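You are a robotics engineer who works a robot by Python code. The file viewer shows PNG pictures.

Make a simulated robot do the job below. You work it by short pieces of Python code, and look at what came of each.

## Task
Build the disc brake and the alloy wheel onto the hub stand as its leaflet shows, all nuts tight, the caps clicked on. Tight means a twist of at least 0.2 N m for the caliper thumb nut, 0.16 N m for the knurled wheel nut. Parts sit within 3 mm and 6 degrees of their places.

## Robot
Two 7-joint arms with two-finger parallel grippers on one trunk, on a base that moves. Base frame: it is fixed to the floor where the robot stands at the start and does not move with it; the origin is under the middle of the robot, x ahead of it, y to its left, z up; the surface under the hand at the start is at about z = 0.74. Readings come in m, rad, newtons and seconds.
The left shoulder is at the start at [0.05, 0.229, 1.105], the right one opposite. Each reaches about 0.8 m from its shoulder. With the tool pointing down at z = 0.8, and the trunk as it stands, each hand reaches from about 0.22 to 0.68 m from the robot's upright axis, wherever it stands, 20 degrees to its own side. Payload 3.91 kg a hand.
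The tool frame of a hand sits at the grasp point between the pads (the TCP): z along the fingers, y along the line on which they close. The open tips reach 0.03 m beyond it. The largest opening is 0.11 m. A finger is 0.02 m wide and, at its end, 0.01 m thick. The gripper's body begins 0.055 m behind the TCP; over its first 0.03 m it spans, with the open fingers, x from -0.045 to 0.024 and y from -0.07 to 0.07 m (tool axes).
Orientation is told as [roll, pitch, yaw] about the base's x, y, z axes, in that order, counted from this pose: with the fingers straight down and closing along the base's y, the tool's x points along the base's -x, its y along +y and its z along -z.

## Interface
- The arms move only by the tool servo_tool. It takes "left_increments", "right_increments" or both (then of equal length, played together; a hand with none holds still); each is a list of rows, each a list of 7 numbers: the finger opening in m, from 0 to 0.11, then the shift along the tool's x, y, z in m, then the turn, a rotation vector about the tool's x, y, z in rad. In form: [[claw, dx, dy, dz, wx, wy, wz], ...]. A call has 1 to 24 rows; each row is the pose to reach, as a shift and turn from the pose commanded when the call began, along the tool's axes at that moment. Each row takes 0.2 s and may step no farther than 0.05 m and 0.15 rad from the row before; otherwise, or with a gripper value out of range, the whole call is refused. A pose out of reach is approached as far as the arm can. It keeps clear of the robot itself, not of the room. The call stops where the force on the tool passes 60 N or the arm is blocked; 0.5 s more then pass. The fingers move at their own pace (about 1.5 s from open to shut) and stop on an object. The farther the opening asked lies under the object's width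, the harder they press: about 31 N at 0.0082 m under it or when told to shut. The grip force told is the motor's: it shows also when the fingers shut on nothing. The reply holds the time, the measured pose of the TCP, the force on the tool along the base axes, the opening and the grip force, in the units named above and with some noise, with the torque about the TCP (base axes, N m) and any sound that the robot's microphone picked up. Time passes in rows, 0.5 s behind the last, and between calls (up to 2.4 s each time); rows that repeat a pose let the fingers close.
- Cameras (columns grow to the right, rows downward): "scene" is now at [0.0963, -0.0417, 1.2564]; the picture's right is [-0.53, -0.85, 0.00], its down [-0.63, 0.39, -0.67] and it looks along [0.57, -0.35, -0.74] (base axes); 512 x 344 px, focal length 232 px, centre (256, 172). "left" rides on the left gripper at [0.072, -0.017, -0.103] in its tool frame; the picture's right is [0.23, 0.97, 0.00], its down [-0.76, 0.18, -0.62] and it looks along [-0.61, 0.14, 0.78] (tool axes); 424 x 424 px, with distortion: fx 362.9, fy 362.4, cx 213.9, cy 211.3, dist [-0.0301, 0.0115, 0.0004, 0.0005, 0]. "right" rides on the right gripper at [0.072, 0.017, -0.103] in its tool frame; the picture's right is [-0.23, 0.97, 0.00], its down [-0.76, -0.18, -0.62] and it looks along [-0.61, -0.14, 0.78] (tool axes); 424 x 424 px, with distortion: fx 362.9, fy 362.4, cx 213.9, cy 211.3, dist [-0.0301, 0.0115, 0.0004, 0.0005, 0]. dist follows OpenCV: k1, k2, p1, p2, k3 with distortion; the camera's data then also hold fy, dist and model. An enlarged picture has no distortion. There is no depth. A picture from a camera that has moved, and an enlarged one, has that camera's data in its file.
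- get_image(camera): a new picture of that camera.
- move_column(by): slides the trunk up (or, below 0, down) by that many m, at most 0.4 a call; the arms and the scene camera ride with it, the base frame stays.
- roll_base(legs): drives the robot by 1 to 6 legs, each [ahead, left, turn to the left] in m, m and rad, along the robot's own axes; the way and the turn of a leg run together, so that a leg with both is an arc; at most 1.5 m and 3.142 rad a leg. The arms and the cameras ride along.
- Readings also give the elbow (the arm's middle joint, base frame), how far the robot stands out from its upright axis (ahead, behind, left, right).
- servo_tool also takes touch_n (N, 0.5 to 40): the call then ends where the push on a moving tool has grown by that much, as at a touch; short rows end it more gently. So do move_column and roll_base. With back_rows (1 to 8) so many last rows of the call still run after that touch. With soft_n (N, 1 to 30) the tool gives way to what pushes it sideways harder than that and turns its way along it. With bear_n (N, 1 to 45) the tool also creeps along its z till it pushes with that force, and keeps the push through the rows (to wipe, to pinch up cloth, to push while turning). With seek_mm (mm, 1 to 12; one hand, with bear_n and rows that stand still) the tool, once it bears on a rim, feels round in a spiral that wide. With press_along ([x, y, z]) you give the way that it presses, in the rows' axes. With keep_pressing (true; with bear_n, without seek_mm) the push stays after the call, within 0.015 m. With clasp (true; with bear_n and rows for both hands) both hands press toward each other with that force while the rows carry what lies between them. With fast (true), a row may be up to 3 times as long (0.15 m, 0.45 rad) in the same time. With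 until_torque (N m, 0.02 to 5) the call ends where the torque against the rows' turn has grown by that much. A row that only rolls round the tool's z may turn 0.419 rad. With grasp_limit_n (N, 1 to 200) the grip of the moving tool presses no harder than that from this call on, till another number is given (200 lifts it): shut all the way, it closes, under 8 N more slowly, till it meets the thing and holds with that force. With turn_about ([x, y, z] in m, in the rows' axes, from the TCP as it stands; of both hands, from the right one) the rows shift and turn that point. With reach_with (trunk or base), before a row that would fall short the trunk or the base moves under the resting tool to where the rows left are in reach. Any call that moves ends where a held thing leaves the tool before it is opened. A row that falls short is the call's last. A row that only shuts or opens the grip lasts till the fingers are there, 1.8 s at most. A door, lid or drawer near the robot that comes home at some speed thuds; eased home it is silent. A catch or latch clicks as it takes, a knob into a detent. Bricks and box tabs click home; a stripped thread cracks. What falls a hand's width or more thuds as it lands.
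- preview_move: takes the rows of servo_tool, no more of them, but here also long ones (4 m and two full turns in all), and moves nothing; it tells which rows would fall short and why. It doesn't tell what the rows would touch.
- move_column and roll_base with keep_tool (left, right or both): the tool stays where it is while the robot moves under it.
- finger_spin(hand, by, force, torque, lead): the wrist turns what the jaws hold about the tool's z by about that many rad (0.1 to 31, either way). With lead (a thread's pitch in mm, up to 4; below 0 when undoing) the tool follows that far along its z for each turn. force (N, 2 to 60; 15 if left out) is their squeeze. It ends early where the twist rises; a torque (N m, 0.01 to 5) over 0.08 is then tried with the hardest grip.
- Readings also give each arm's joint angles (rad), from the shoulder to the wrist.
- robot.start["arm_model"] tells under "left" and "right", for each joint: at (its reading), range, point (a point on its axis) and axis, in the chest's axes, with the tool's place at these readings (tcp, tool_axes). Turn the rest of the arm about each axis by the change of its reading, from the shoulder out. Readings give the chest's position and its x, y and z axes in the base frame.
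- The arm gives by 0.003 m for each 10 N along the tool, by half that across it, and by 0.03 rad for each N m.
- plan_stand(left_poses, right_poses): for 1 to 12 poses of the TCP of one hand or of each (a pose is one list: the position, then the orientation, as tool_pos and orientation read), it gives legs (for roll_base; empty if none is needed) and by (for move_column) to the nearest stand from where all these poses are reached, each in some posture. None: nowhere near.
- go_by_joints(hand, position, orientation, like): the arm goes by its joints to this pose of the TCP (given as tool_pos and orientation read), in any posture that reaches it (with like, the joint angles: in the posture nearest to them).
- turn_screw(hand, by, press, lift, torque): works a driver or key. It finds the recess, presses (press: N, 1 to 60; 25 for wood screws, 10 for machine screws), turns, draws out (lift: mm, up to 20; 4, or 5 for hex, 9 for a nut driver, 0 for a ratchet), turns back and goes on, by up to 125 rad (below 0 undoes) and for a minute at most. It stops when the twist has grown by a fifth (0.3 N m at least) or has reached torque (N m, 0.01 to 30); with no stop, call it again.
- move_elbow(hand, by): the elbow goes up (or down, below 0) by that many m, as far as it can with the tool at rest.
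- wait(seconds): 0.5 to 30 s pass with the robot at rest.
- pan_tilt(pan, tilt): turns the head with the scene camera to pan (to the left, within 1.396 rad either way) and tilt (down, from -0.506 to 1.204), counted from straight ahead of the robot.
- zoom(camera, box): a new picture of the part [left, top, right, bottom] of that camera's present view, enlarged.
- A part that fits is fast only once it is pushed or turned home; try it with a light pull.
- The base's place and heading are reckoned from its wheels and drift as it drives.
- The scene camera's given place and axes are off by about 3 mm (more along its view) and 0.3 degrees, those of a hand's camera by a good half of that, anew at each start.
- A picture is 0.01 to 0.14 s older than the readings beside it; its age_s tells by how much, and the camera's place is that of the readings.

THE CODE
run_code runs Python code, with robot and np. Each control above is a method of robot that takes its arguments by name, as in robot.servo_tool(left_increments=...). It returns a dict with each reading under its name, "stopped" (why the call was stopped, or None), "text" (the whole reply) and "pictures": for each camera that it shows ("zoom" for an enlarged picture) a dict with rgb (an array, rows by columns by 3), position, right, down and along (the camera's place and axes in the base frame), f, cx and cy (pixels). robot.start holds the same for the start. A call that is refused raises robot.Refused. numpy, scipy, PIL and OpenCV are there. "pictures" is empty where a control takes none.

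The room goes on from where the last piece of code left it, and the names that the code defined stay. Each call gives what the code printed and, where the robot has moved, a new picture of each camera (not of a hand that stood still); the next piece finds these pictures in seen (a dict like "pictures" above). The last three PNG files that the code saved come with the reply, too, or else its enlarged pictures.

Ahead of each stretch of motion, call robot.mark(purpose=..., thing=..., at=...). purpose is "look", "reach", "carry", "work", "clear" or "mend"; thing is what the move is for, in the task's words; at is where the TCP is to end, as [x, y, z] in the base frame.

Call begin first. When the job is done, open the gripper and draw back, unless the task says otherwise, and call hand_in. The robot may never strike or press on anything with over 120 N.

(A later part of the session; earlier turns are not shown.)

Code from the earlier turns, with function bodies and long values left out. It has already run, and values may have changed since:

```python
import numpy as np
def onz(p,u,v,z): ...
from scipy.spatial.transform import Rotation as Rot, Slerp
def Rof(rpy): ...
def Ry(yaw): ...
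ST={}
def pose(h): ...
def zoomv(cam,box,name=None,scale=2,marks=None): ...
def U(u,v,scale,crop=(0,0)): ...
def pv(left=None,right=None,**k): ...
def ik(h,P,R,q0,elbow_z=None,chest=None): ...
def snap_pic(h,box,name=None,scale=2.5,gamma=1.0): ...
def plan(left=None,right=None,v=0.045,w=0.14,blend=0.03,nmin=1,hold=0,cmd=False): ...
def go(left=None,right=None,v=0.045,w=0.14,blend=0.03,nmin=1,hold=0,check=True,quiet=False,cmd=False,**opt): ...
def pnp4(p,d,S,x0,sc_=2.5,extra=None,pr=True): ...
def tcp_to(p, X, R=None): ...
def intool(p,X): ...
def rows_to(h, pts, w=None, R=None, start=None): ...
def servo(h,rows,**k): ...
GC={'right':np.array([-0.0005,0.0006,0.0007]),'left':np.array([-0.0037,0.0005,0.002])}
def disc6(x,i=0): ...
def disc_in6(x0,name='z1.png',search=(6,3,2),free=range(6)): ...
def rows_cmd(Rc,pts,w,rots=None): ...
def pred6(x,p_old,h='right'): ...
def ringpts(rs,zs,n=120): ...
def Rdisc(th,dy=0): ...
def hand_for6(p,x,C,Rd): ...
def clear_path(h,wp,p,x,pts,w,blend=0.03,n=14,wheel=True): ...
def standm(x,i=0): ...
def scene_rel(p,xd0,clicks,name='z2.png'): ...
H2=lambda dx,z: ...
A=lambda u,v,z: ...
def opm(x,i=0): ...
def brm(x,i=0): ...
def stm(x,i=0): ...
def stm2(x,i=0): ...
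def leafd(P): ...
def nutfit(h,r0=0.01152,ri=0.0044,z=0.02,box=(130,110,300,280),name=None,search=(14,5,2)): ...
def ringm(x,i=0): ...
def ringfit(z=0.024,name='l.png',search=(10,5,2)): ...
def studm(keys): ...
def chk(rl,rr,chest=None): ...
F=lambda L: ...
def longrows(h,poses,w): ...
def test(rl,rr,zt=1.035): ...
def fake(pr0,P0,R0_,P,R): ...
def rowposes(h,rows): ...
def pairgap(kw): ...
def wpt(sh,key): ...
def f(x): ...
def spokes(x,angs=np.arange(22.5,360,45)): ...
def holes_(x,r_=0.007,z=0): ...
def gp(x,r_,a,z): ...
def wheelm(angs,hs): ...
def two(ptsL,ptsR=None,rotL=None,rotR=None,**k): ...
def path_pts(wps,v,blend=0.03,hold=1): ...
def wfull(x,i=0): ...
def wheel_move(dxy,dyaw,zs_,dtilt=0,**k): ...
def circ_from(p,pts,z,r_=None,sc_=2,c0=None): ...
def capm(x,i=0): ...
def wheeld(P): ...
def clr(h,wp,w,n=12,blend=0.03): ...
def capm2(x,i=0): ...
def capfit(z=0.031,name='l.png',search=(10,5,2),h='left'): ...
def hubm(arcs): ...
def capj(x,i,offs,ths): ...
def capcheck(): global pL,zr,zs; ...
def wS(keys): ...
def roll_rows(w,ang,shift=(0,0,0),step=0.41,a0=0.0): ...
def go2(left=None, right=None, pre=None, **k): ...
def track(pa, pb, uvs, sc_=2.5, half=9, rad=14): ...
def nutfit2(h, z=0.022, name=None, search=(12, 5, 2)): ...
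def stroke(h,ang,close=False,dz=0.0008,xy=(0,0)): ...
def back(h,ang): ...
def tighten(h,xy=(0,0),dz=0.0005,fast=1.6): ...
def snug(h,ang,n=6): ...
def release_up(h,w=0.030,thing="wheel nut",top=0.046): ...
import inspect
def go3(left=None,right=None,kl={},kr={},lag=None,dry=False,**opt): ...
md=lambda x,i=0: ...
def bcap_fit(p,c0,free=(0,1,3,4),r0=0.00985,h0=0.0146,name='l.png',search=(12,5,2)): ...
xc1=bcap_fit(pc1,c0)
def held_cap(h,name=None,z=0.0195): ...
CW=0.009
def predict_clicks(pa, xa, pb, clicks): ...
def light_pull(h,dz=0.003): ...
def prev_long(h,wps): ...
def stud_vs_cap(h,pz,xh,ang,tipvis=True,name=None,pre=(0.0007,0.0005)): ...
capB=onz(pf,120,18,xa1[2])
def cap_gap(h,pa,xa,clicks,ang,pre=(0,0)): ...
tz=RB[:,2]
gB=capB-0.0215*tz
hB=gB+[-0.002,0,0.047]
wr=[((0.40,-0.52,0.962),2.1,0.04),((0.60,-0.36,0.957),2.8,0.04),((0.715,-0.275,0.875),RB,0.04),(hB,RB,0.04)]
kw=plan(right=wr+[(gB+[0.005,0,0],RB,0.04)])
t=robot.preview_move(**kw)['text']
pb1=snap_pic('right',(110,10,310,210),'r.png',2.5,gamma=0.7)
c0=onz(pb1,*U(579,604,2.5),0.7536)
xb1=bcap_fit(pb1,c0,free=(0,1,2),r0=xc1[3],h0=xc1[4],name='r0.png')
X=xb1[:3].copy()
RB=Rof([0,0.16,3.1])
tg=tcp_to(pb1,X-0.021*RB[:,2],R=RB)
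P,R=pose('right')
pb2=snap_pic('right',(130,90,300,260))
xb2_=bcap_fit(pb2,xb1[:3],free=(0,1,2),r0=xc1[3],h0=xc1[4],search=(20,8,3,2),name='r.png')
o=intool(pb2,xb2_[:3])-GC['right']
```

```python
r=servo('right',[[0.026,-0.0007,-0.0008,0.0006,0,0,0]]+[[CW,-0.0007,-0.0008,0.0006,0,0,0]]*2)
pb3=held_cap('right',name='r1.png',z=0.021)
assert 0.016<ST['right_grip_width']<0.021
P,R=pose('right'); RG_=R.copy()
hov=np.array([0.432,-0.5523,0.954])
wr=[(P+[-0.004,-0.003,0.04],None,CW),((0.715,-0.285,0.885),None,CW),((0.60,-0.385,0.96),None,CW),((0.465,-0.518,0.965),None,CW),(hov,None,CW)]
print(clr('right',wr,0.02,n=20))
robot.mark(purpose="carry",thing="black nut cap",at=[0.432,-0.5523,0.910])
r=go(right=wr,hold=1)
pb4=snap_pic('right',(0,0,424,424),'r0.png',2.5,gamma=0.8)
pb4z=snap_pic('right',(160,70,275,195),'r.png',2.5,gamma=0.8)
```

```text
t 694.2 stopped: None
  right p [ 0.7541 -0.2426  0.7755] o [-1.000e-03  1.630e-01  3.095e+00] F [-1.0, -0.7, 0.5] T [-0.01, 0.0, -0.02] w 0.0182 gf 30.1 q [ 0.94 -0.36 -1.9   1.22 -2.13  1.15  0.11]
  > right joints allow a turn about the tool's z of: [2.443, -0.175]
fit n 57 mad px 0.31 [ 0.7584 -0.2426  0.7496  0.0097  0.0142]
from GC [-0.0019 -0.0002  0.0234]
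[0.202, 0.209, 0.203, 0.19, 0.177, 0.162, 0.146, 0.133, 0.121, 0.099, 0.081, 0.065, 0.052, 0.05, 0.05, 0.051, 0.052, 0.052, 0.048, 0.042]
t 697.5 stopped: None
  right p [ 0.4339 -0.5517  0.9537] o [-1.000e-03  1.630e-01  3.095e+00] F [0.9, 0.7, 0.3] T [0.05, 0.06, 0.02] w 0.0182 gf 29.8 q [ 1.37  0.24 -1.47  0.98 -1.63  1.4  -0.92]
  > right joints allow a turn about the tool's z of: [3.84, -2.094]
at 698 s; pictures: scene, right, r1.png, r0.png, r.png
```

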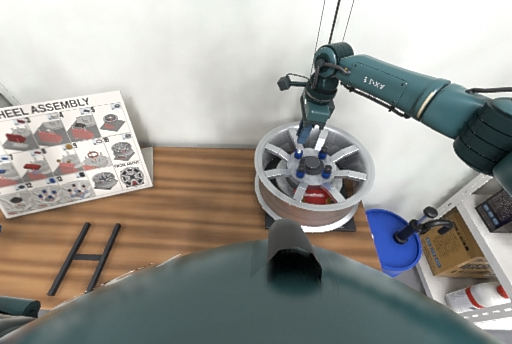

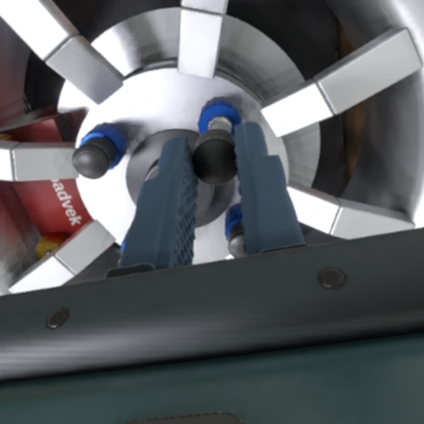

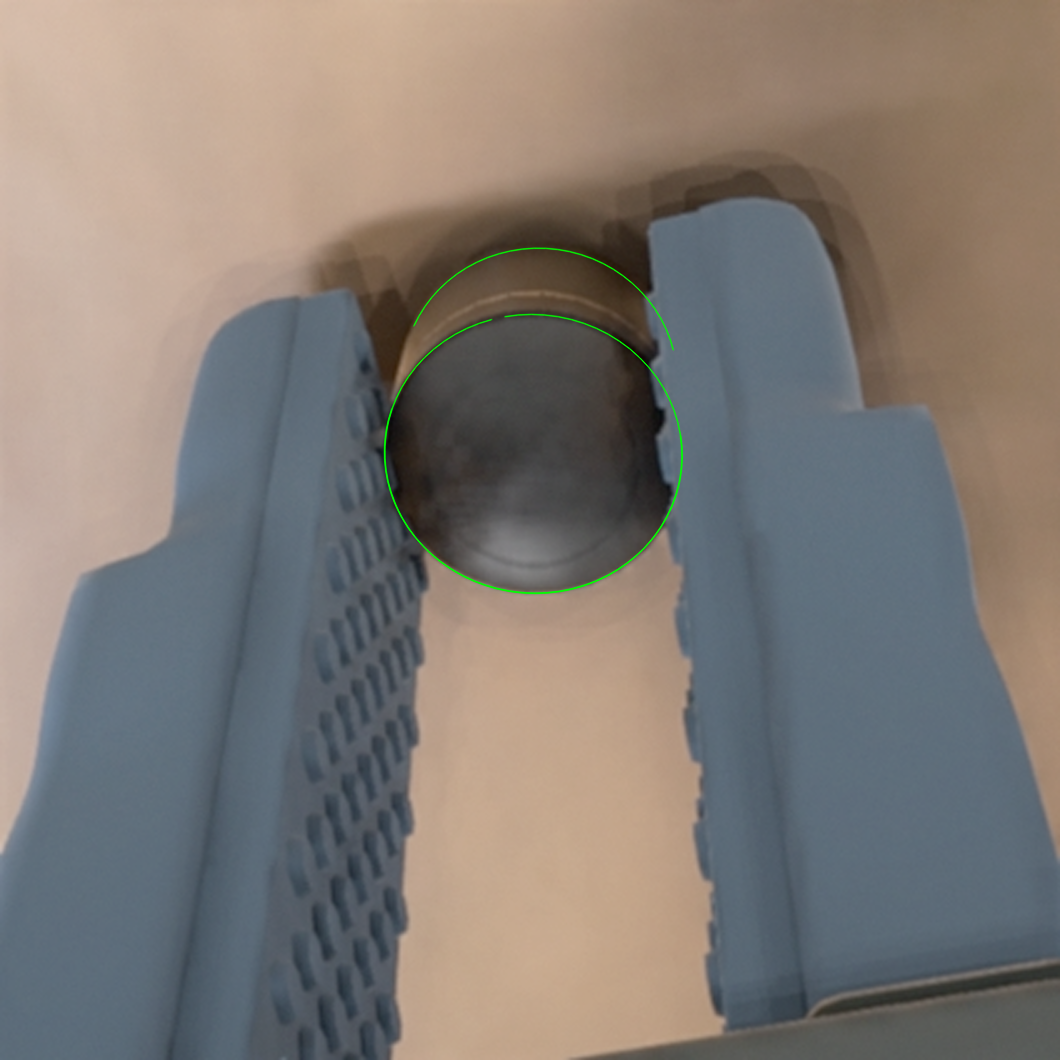

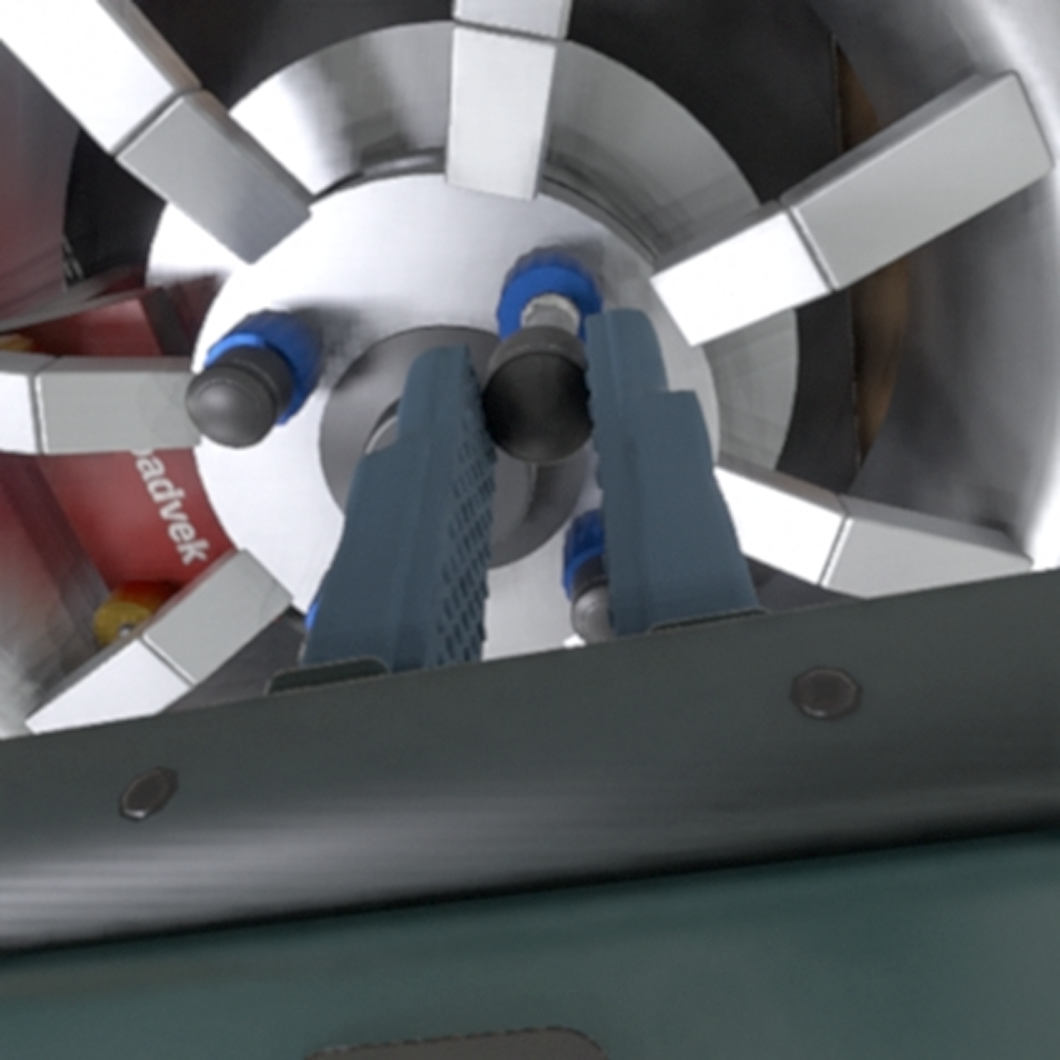

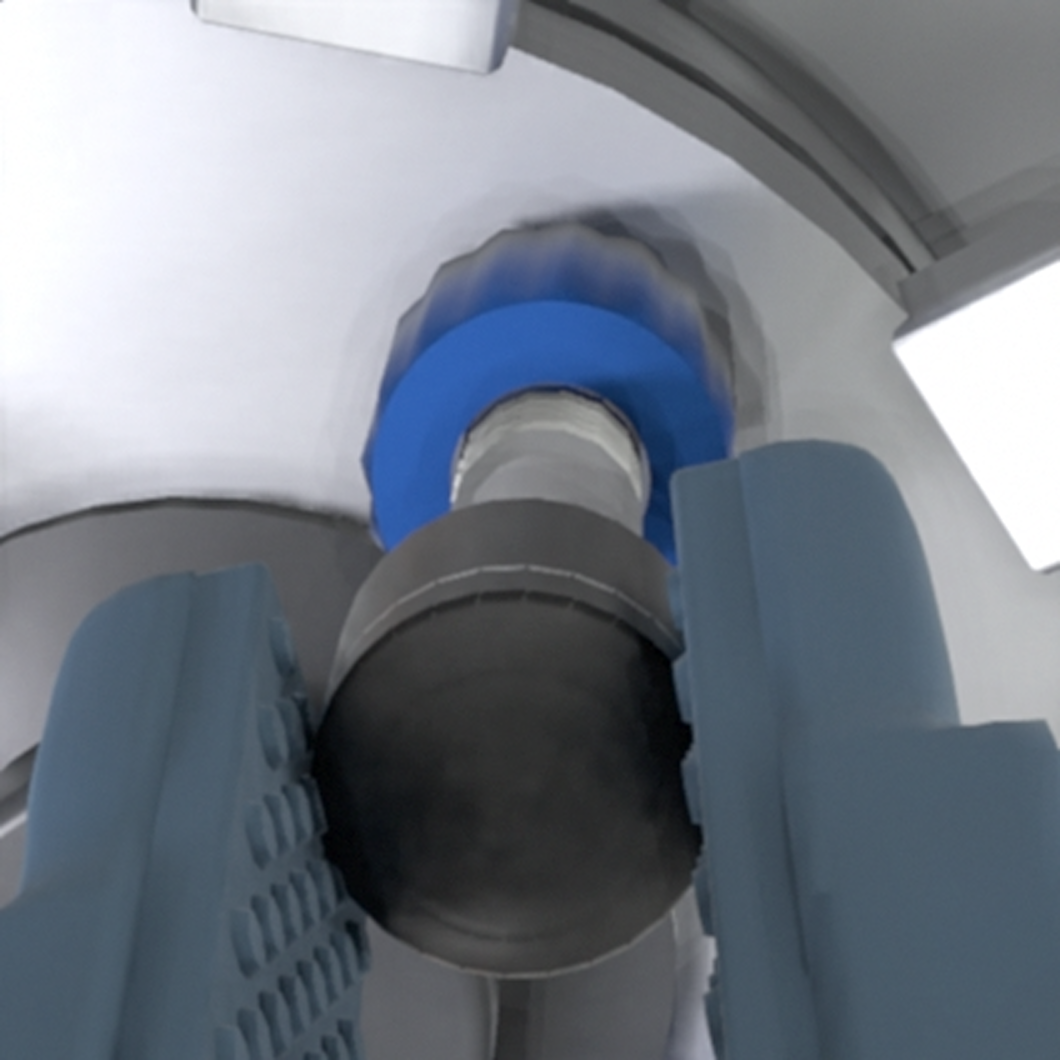

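```python
pb5=held_cap('right',name='r0.png',z=0.021)
cws={('r',337.5,1):(446,180),('r',337.5,-1):(531,199),('k',337.5,1):(455,26),('k',337.5,-1):(556,43),('r',22.5,-1):(310,215),('r',22.5,1):(252,263),('k',22.5,-1):(179,96),('k',22.5,1):(116,159),
('r',292.5,1):(652,281),('r',292.5,-1):(691,346),('k',292.5,1):(787,209),('k',292.5,-1):(836,290),('e',292.5,1):(1015,73),('e',292.5,-1):(1053,168),('k',67.5,-1):(36,375),('k',67.5,1):(44,453),
('r',112.5,-1):(247,551),('r',112.5,1):(291,598),('k',112.5,-1):(143,639),('k',112.5,1):(192,686),('k',247.5,1):(846,515),('k',247.5,-1):(820,583)}
xs_1=pnp4(pb4,cws,wS(cws),[0.401,-0.5158,0.8515,-0.056])
d=stud_vs_cap('right',pb4z,xs_1,315,name='r1.png',pre=(0,0),tipvis=False)
```

```text
fit n 66 mad px 0.37 [ 0.4372 -0.5534  0.9298  0.0097  0.0142]
from GC [-0.0009  0.0002  0.0221]
[ 0.4001 -0.5166  0.8499 -0.0489] rms 0.78
fit n 31 mad px 0.51 [ 0.4339 -0.5532  0.8819]
model tip [ 0.4336 -0.5536  0.8819] fit [ 0.4339 -0.5532  0.8819] cap shift [-0.     -0.0001  0.    ] tip - mouth [-0.0033  0.0003 -0.0336]
at 698 s; pictures: r0.png, r1.png
```

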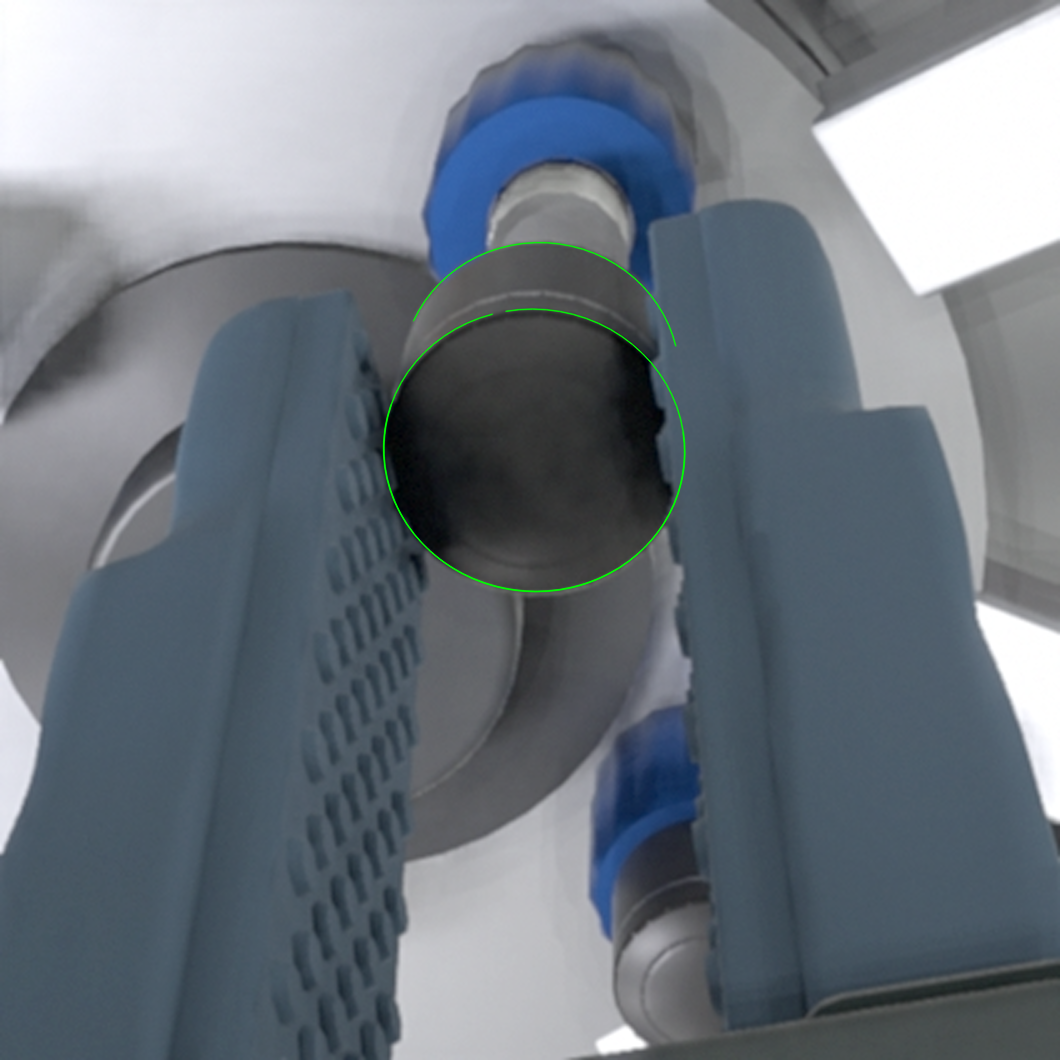

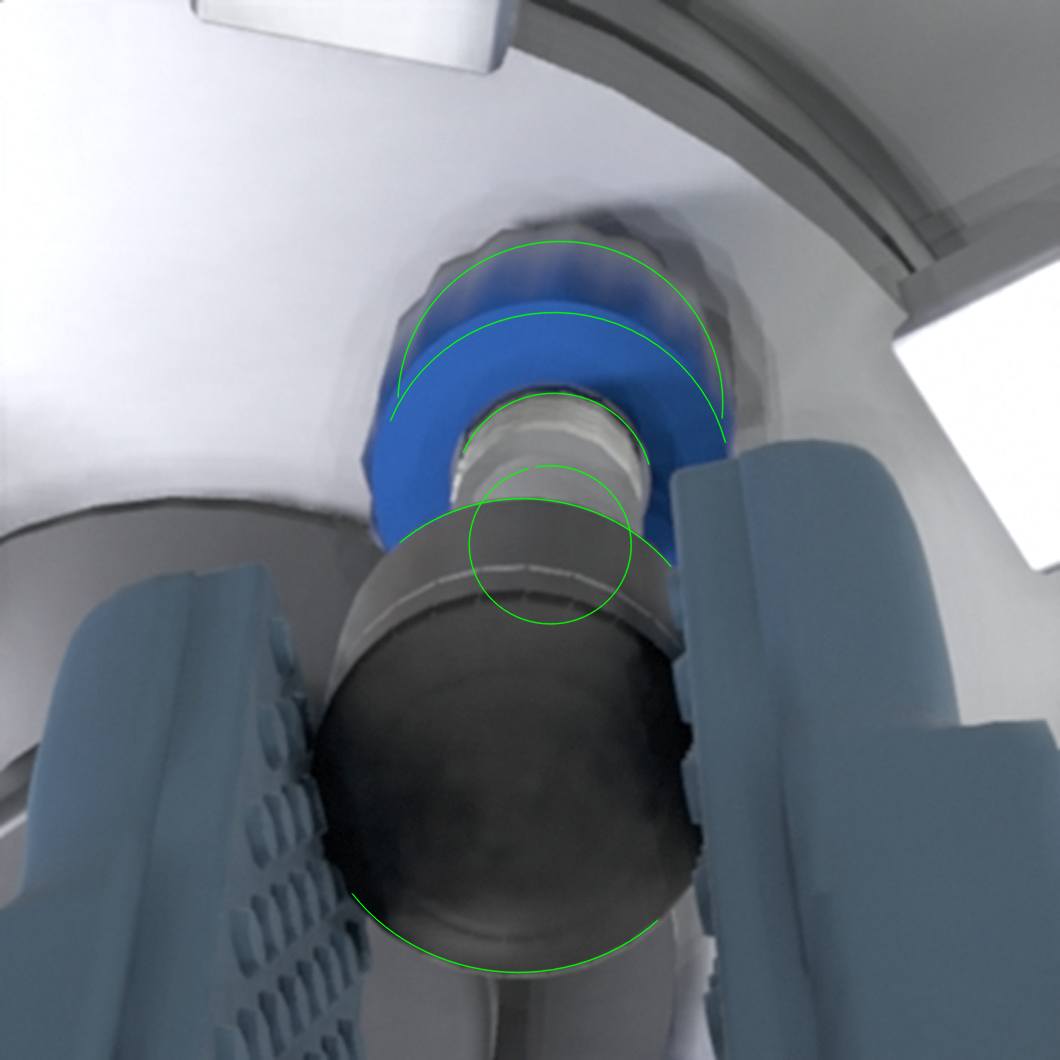

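```python
src=inspect.getsource(stud_vs_cap).replace('0.0064,th-70','RI,th-70'); RI=0.0058; exec(src)
d=stud_vs_cap('right',pb4z,xs_1,315,name='r1.png',pre=(0,0),tipvis=False)
e=d-np.array([-0.0002,0,-0.0015]); print(e); assert np.abs(e[:2]).max()<0.007
P,R=pose('right')
r=go(right=[(P+[e[0],e[1],-0.016],None),(P+e+[0,0,0.003],None)],v=0.012,blend=0.008,hold=1)
pb6,xs_2,cws2,d=cap_gap('right',pb4,xs_1,cws,315)
```

```text
fit n 57 mad px 0.18 [ 0.4346 -0.5532  0.8819]
model tip [ 0.4336 -0.5536  0.8819] fit [ 0.4346 -0.5532  0.8819] cap shift [-0.     -0.0001  0.    ] tip - mouth [-0.0026  0.0003 -0.0336]
[-0.00235375  0.00033734 -0.03214361]
t 698.7 stopped: None
  right p [ 0.4281 -0.5527  0.9259] o [-1.000e-03  1.630e-01  3.095e+00] F [0.2, 0.5, 0.0] T [-0.01, 0.01, 0.02] w 0.0182 gf 30.1 q [ 1.33  0.23 -1.48  0.94 -1.64  1.36 -0.96]
  > right joints allow a turn about the tool's z of: [4.014, -1.92]
14 corners
[ 0.3998 -0.5142  0.8488 -0.0484] rms 0.94
fit n 53 mad px 0.20 [ 0.4343 -0.5509  0.8808]
model tip [ 0.4334 -0.5513  0.8808] fit [ 0.4343 -0.5509  0.8808] cap shift [0.0001 0.0001 0.    ] tip - mouth [ 0.0017  0.0014 -0.0063]
at 699 s; pictures: scene, right, r1.png, r.png
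```

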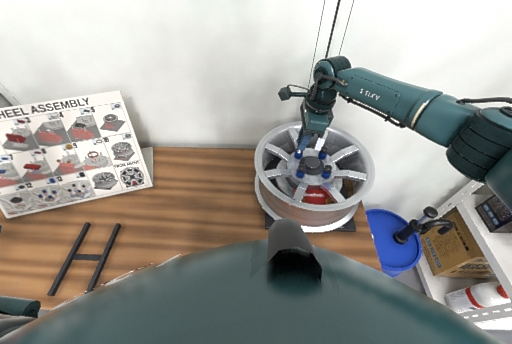

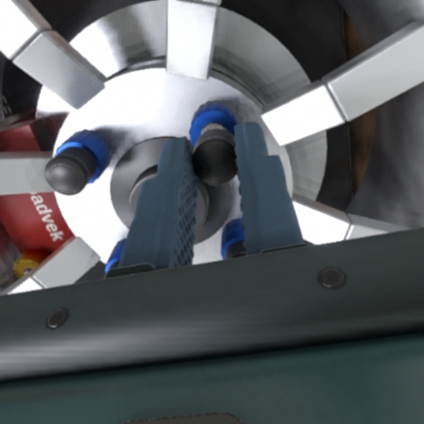

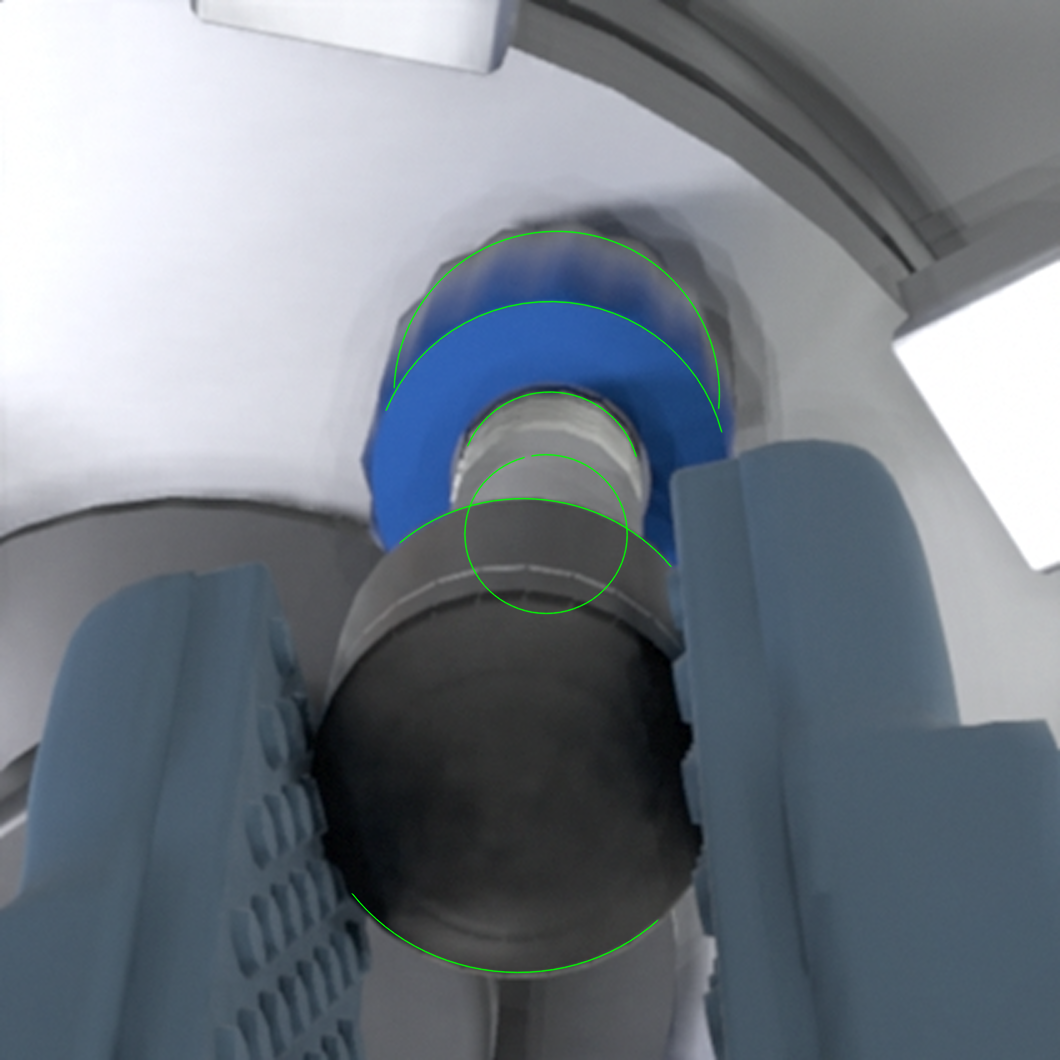

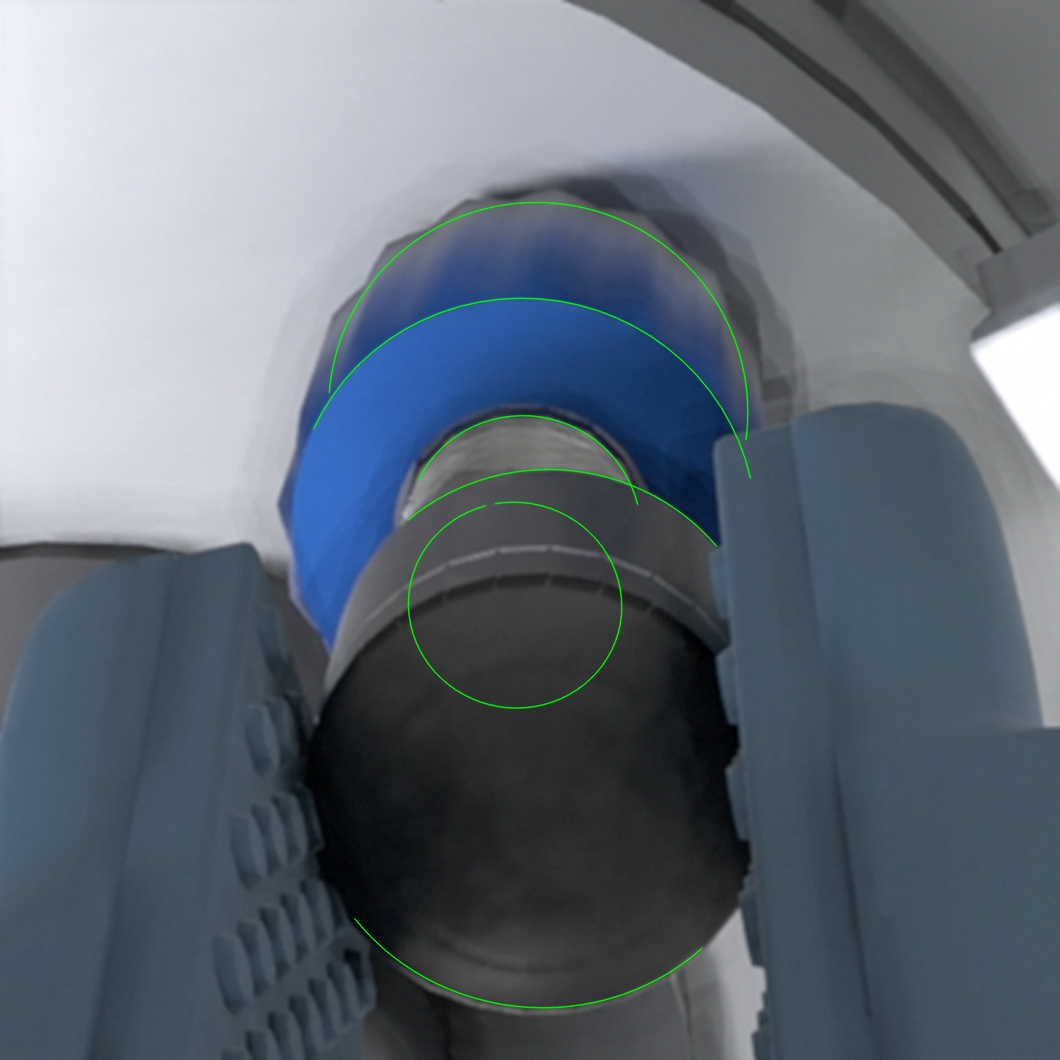

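```python
robot.mark(purpose="work",thing="black nut cap",at=[0.430,-0.5513,0.910])
dx,dy=0.0015,0.0011
pts=[[dx,dy,-z] for z in (0.001,0.003,0.005,0.007,0.009,0.011,0.013,0.015)]
r=servo('right',rows_to('right',pts),touch_n=5)
if 'snap' not in str(r.get('heard')):
    P,R=pose('right')
    r=servo('right',[[CW,0,0,0,0,0,0]]*4,bear_n=15,seek_mm=3,press_along=[float(a) for a in R.T@np.array([0,0,-1.0])])
pz=snap_pic('right',(160,80,270,190),'r.png',2.5,gamma=0.8)
```

```text
t 700.6 stopped: None
  right p [ 0.4314 -0.5508  0.9109] o [3.000e-03 1.640e-01 3.094e+00] F [2.0, -1.5, 2.6] T [-0.04, -0.06, -0.06] w 0.0182 gf 29.8 q [ 1.31  0.22 -1.49  0.93 -1.66  1.33 -0.96]
  > right joints allow a turn about the tool's z of: [4.014, -1.92]
t 702.4 stopped: stopped in row 4 (right hand): it sank and bears again, or is held from two sides; the commanded pose is now the measured one
  right p [ 0.4315 -0.5525  0.9111] o [-0.009  0.167  3.091] F [-1.1, 1.8, 2.4] T [0.09, 0.01, -0.02] w 0.0182 gf 29.8 q [ 1.31  0.21 -1.49  0.9  -1.65  1.34 -0.97]
  > right joints allow a turn about the tool's z of: [4.014, -1.92]
  > the right tool went since the first touch: [0.0005, -0.0009, -0.0009]
  > heard: snap
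  > stopped in row 4 (right hand): it sank and bears again, or is held from two sides; the commanded pose is now the measured one
at 702 s; pictures: scene, right, r.png
```

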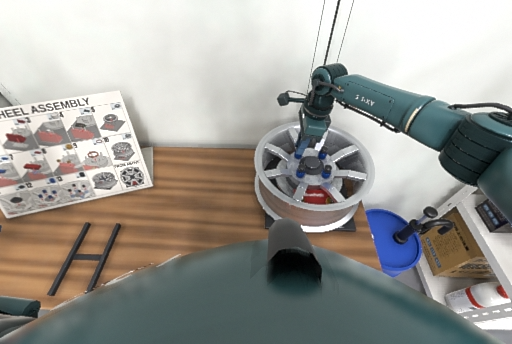

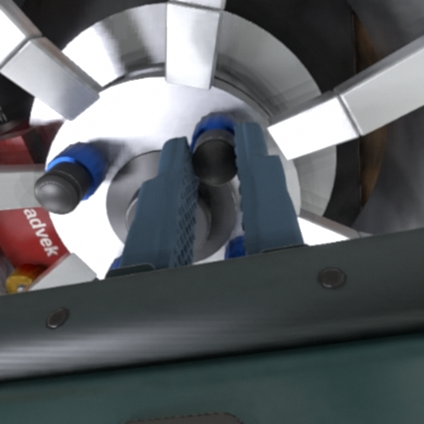

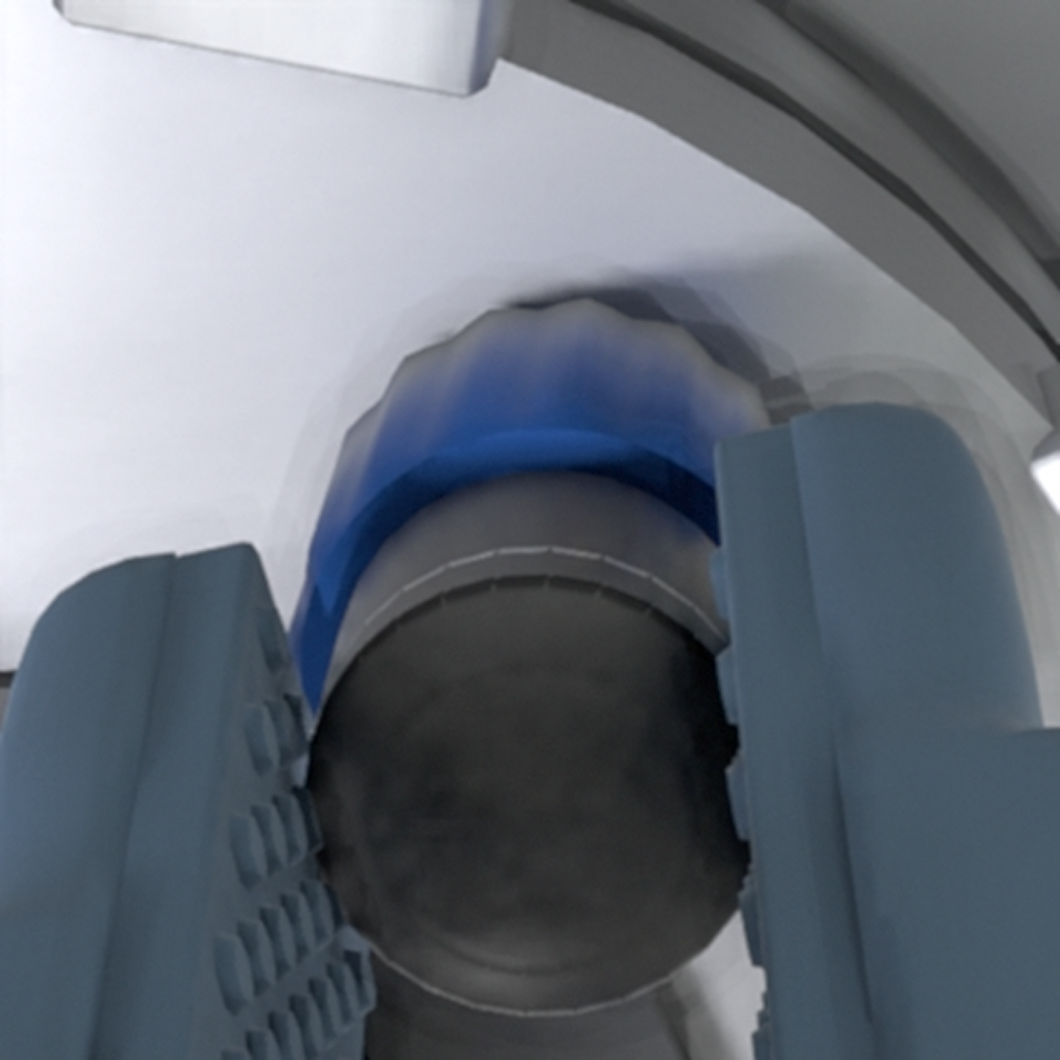

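```python
r=light_pull('right',0.0024)
```

```text
t 703.5 stopped: None
  right p [ 0.4315 -0.5526  0.9111] o [-0.013  0.164  3.091] F [-0.4, 3.9, -0.7] T [0.08, -0.01, 0.03] w 0.0182 gf 30.3 q [ 1.31  0.21 -1.49  0.89 -1.64  1.34 -0.98]
  > right joints allow a turn about the tool's z of: [4.014, -1.92]
   mean force [-0.48, 4.28, -0.3] None
at 704 s; pictures: scene
```

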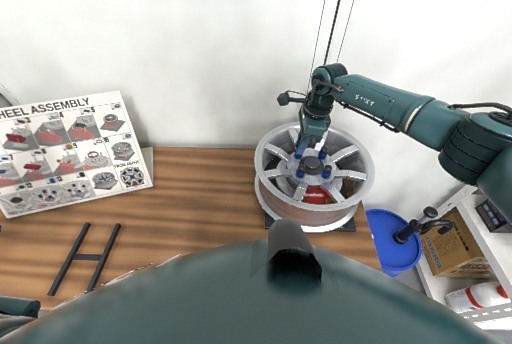

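```python
r=servo('right',rows_to('right',[[0,0.0004,0.0007]]+[[0,0.0008,0.0013]]*3)); print(r.get('right_mean force'),r.get('heard'))
```

```text
t 704.4 stopped: None
  right p [ 0.4315 -0.5526  0.9111] o [-0.011  0.166  3.091] F [0.5, 1.9, -3.7] T [0.06, -0.03, -0.05] w 0.0182 gf 29.9 q [ 1.31  0.21 -1.49  0.9  -1.65  1.34 -0.97]
  > right joints allow a turn about the tool's z of: [4.014, -1.92]
[-0.03, 2.31, -3.54] None
at 704 s; pictures: scene
```

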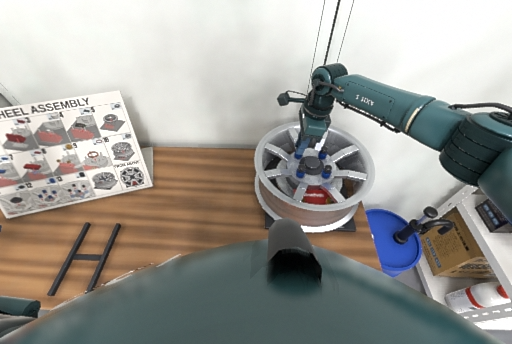

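```python
release_up('right',w=0.028,thing="black nut cap",top=0.04)
robot.mark(purpose="clear",thing="alloy wheel",at=[0.45,-0.47,1.07])
r=go(right=[((0.435,-0.535,1.0),None,0.08),((0.45,-0.47,1.07),None,0.08)],hold=1)
pf1=snap_pic('right',(0,0,424,424),'r0.png',2.5,gamma=0.8)
ps=zoomv('scene',[245,110,385,240],'s.png',2)
```

```text
t 706.6 stopped: None
  right p [ 0.4319 -0.5498  0.9555] o [-0.009  0.165  3.09 ] F [0.7, -0.1, -0.6] T [-0.02, -0.02, -0.01] w 0.0285 gf 0.1 q [ 1.37  0.25 -1.47  0.99 -1.62  1.41 -0.92]
  > right joints allow a turn about the tool's z of: [3.84, -2.094]
t 708.1 stopped: None
  right p [ 0.4488 -0.4699  1.0674] o [-0.008  0.165  3.09 ] F [0.6, -0.5, -0.1] T [0.01, 0.01, 0.01] w 0.0806 gf 0.0 q [ 1.52  0.43 -1.4   1.5  -1.53  1.59 -0.58]
  > right joints allow a turn about the tool's z of: [3.491, -2.269]
at 708 s; pictures: scene, right, r0.png, s.png
```

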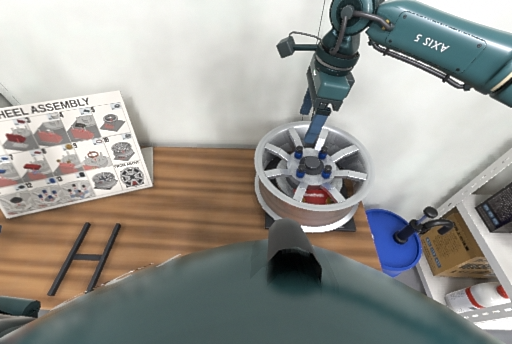

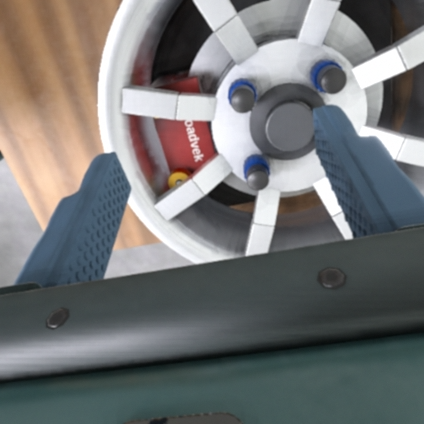

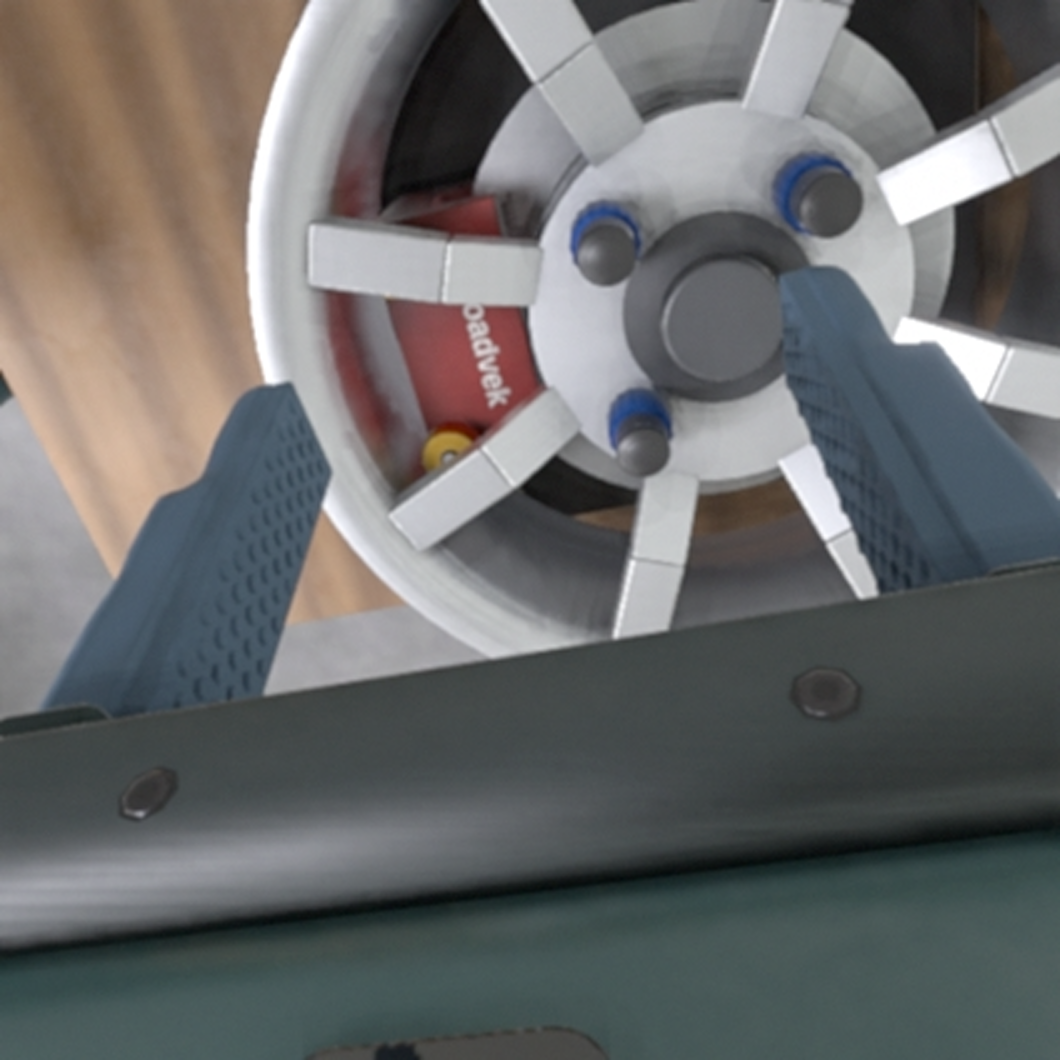

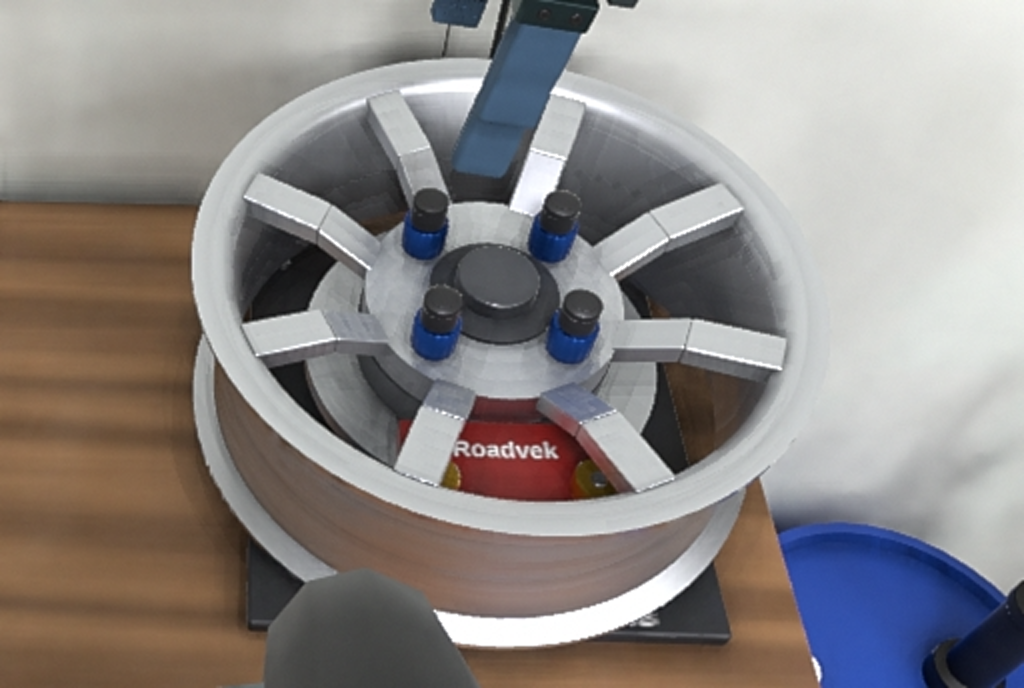

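```python
a=zoomv('scene',[0,85,160,222],'s1.png',2)
b=zoomv('scene',[290,142,338,186],'s2.png',2)
c=snap_pic('left',(0,0,424,424),'l.png',2)
```

```text
at 708 s; pictures: s1.png, s2.png, l.png
```

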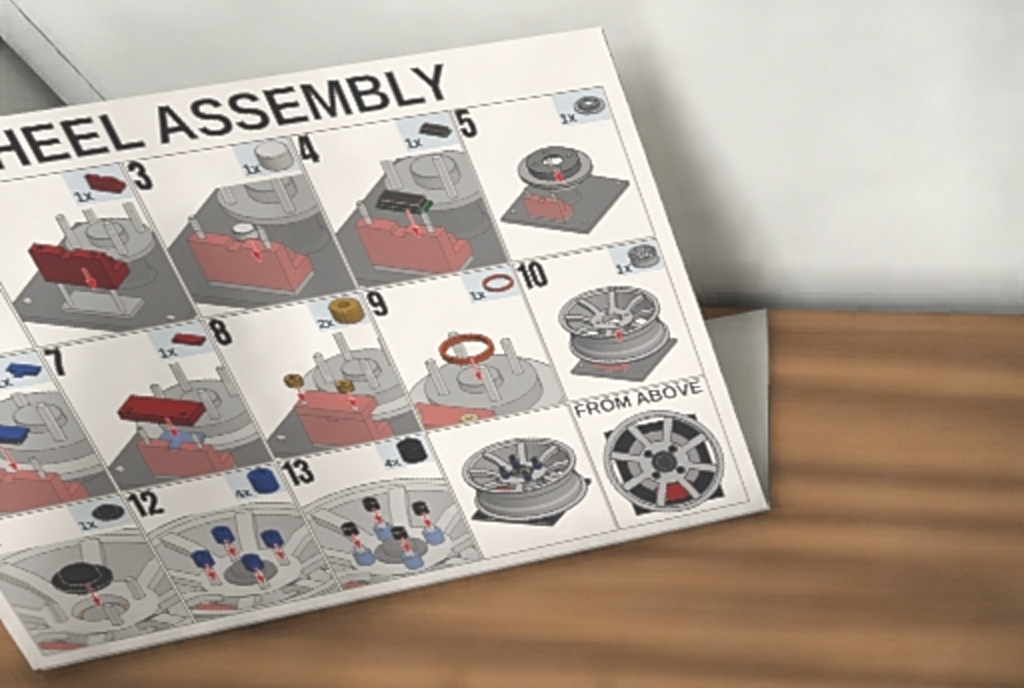

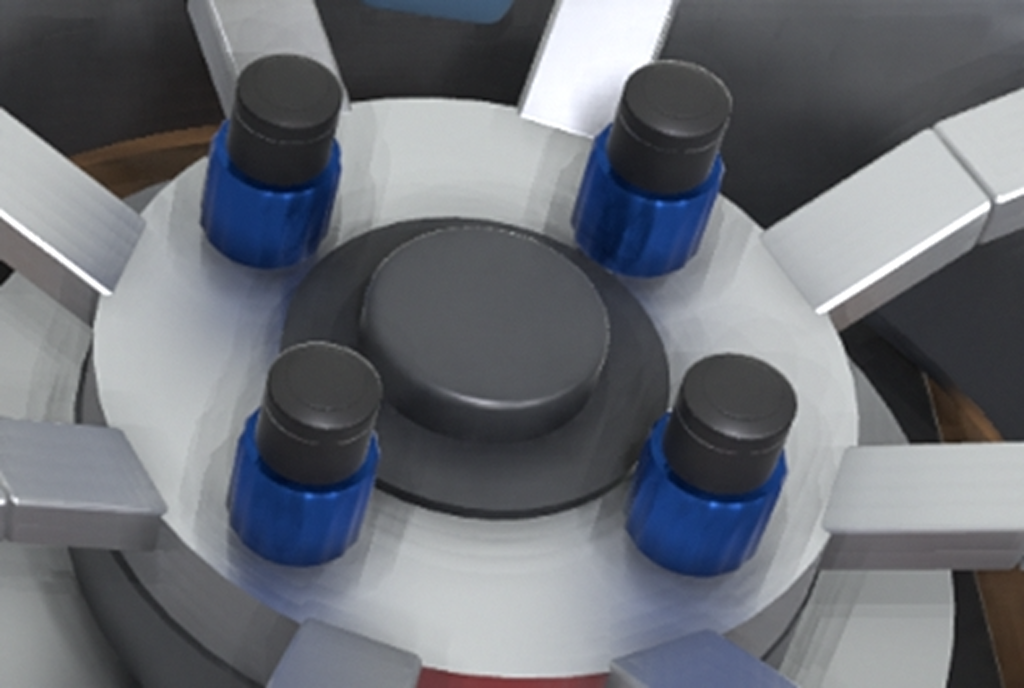

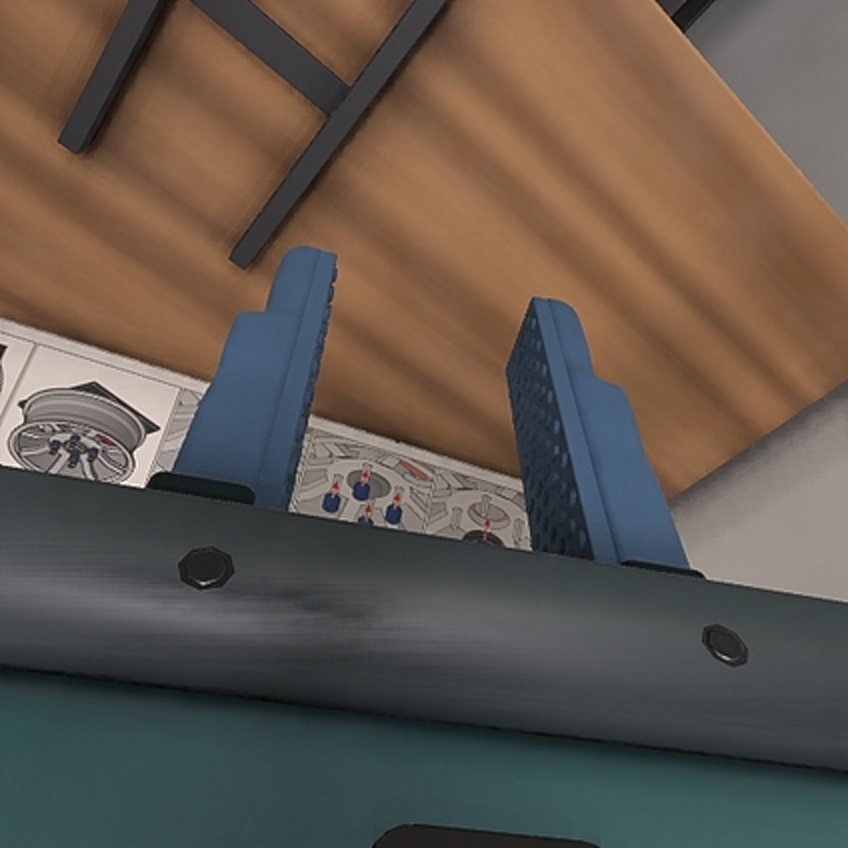

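Request:
hand_in()

```text
Handed in.
```

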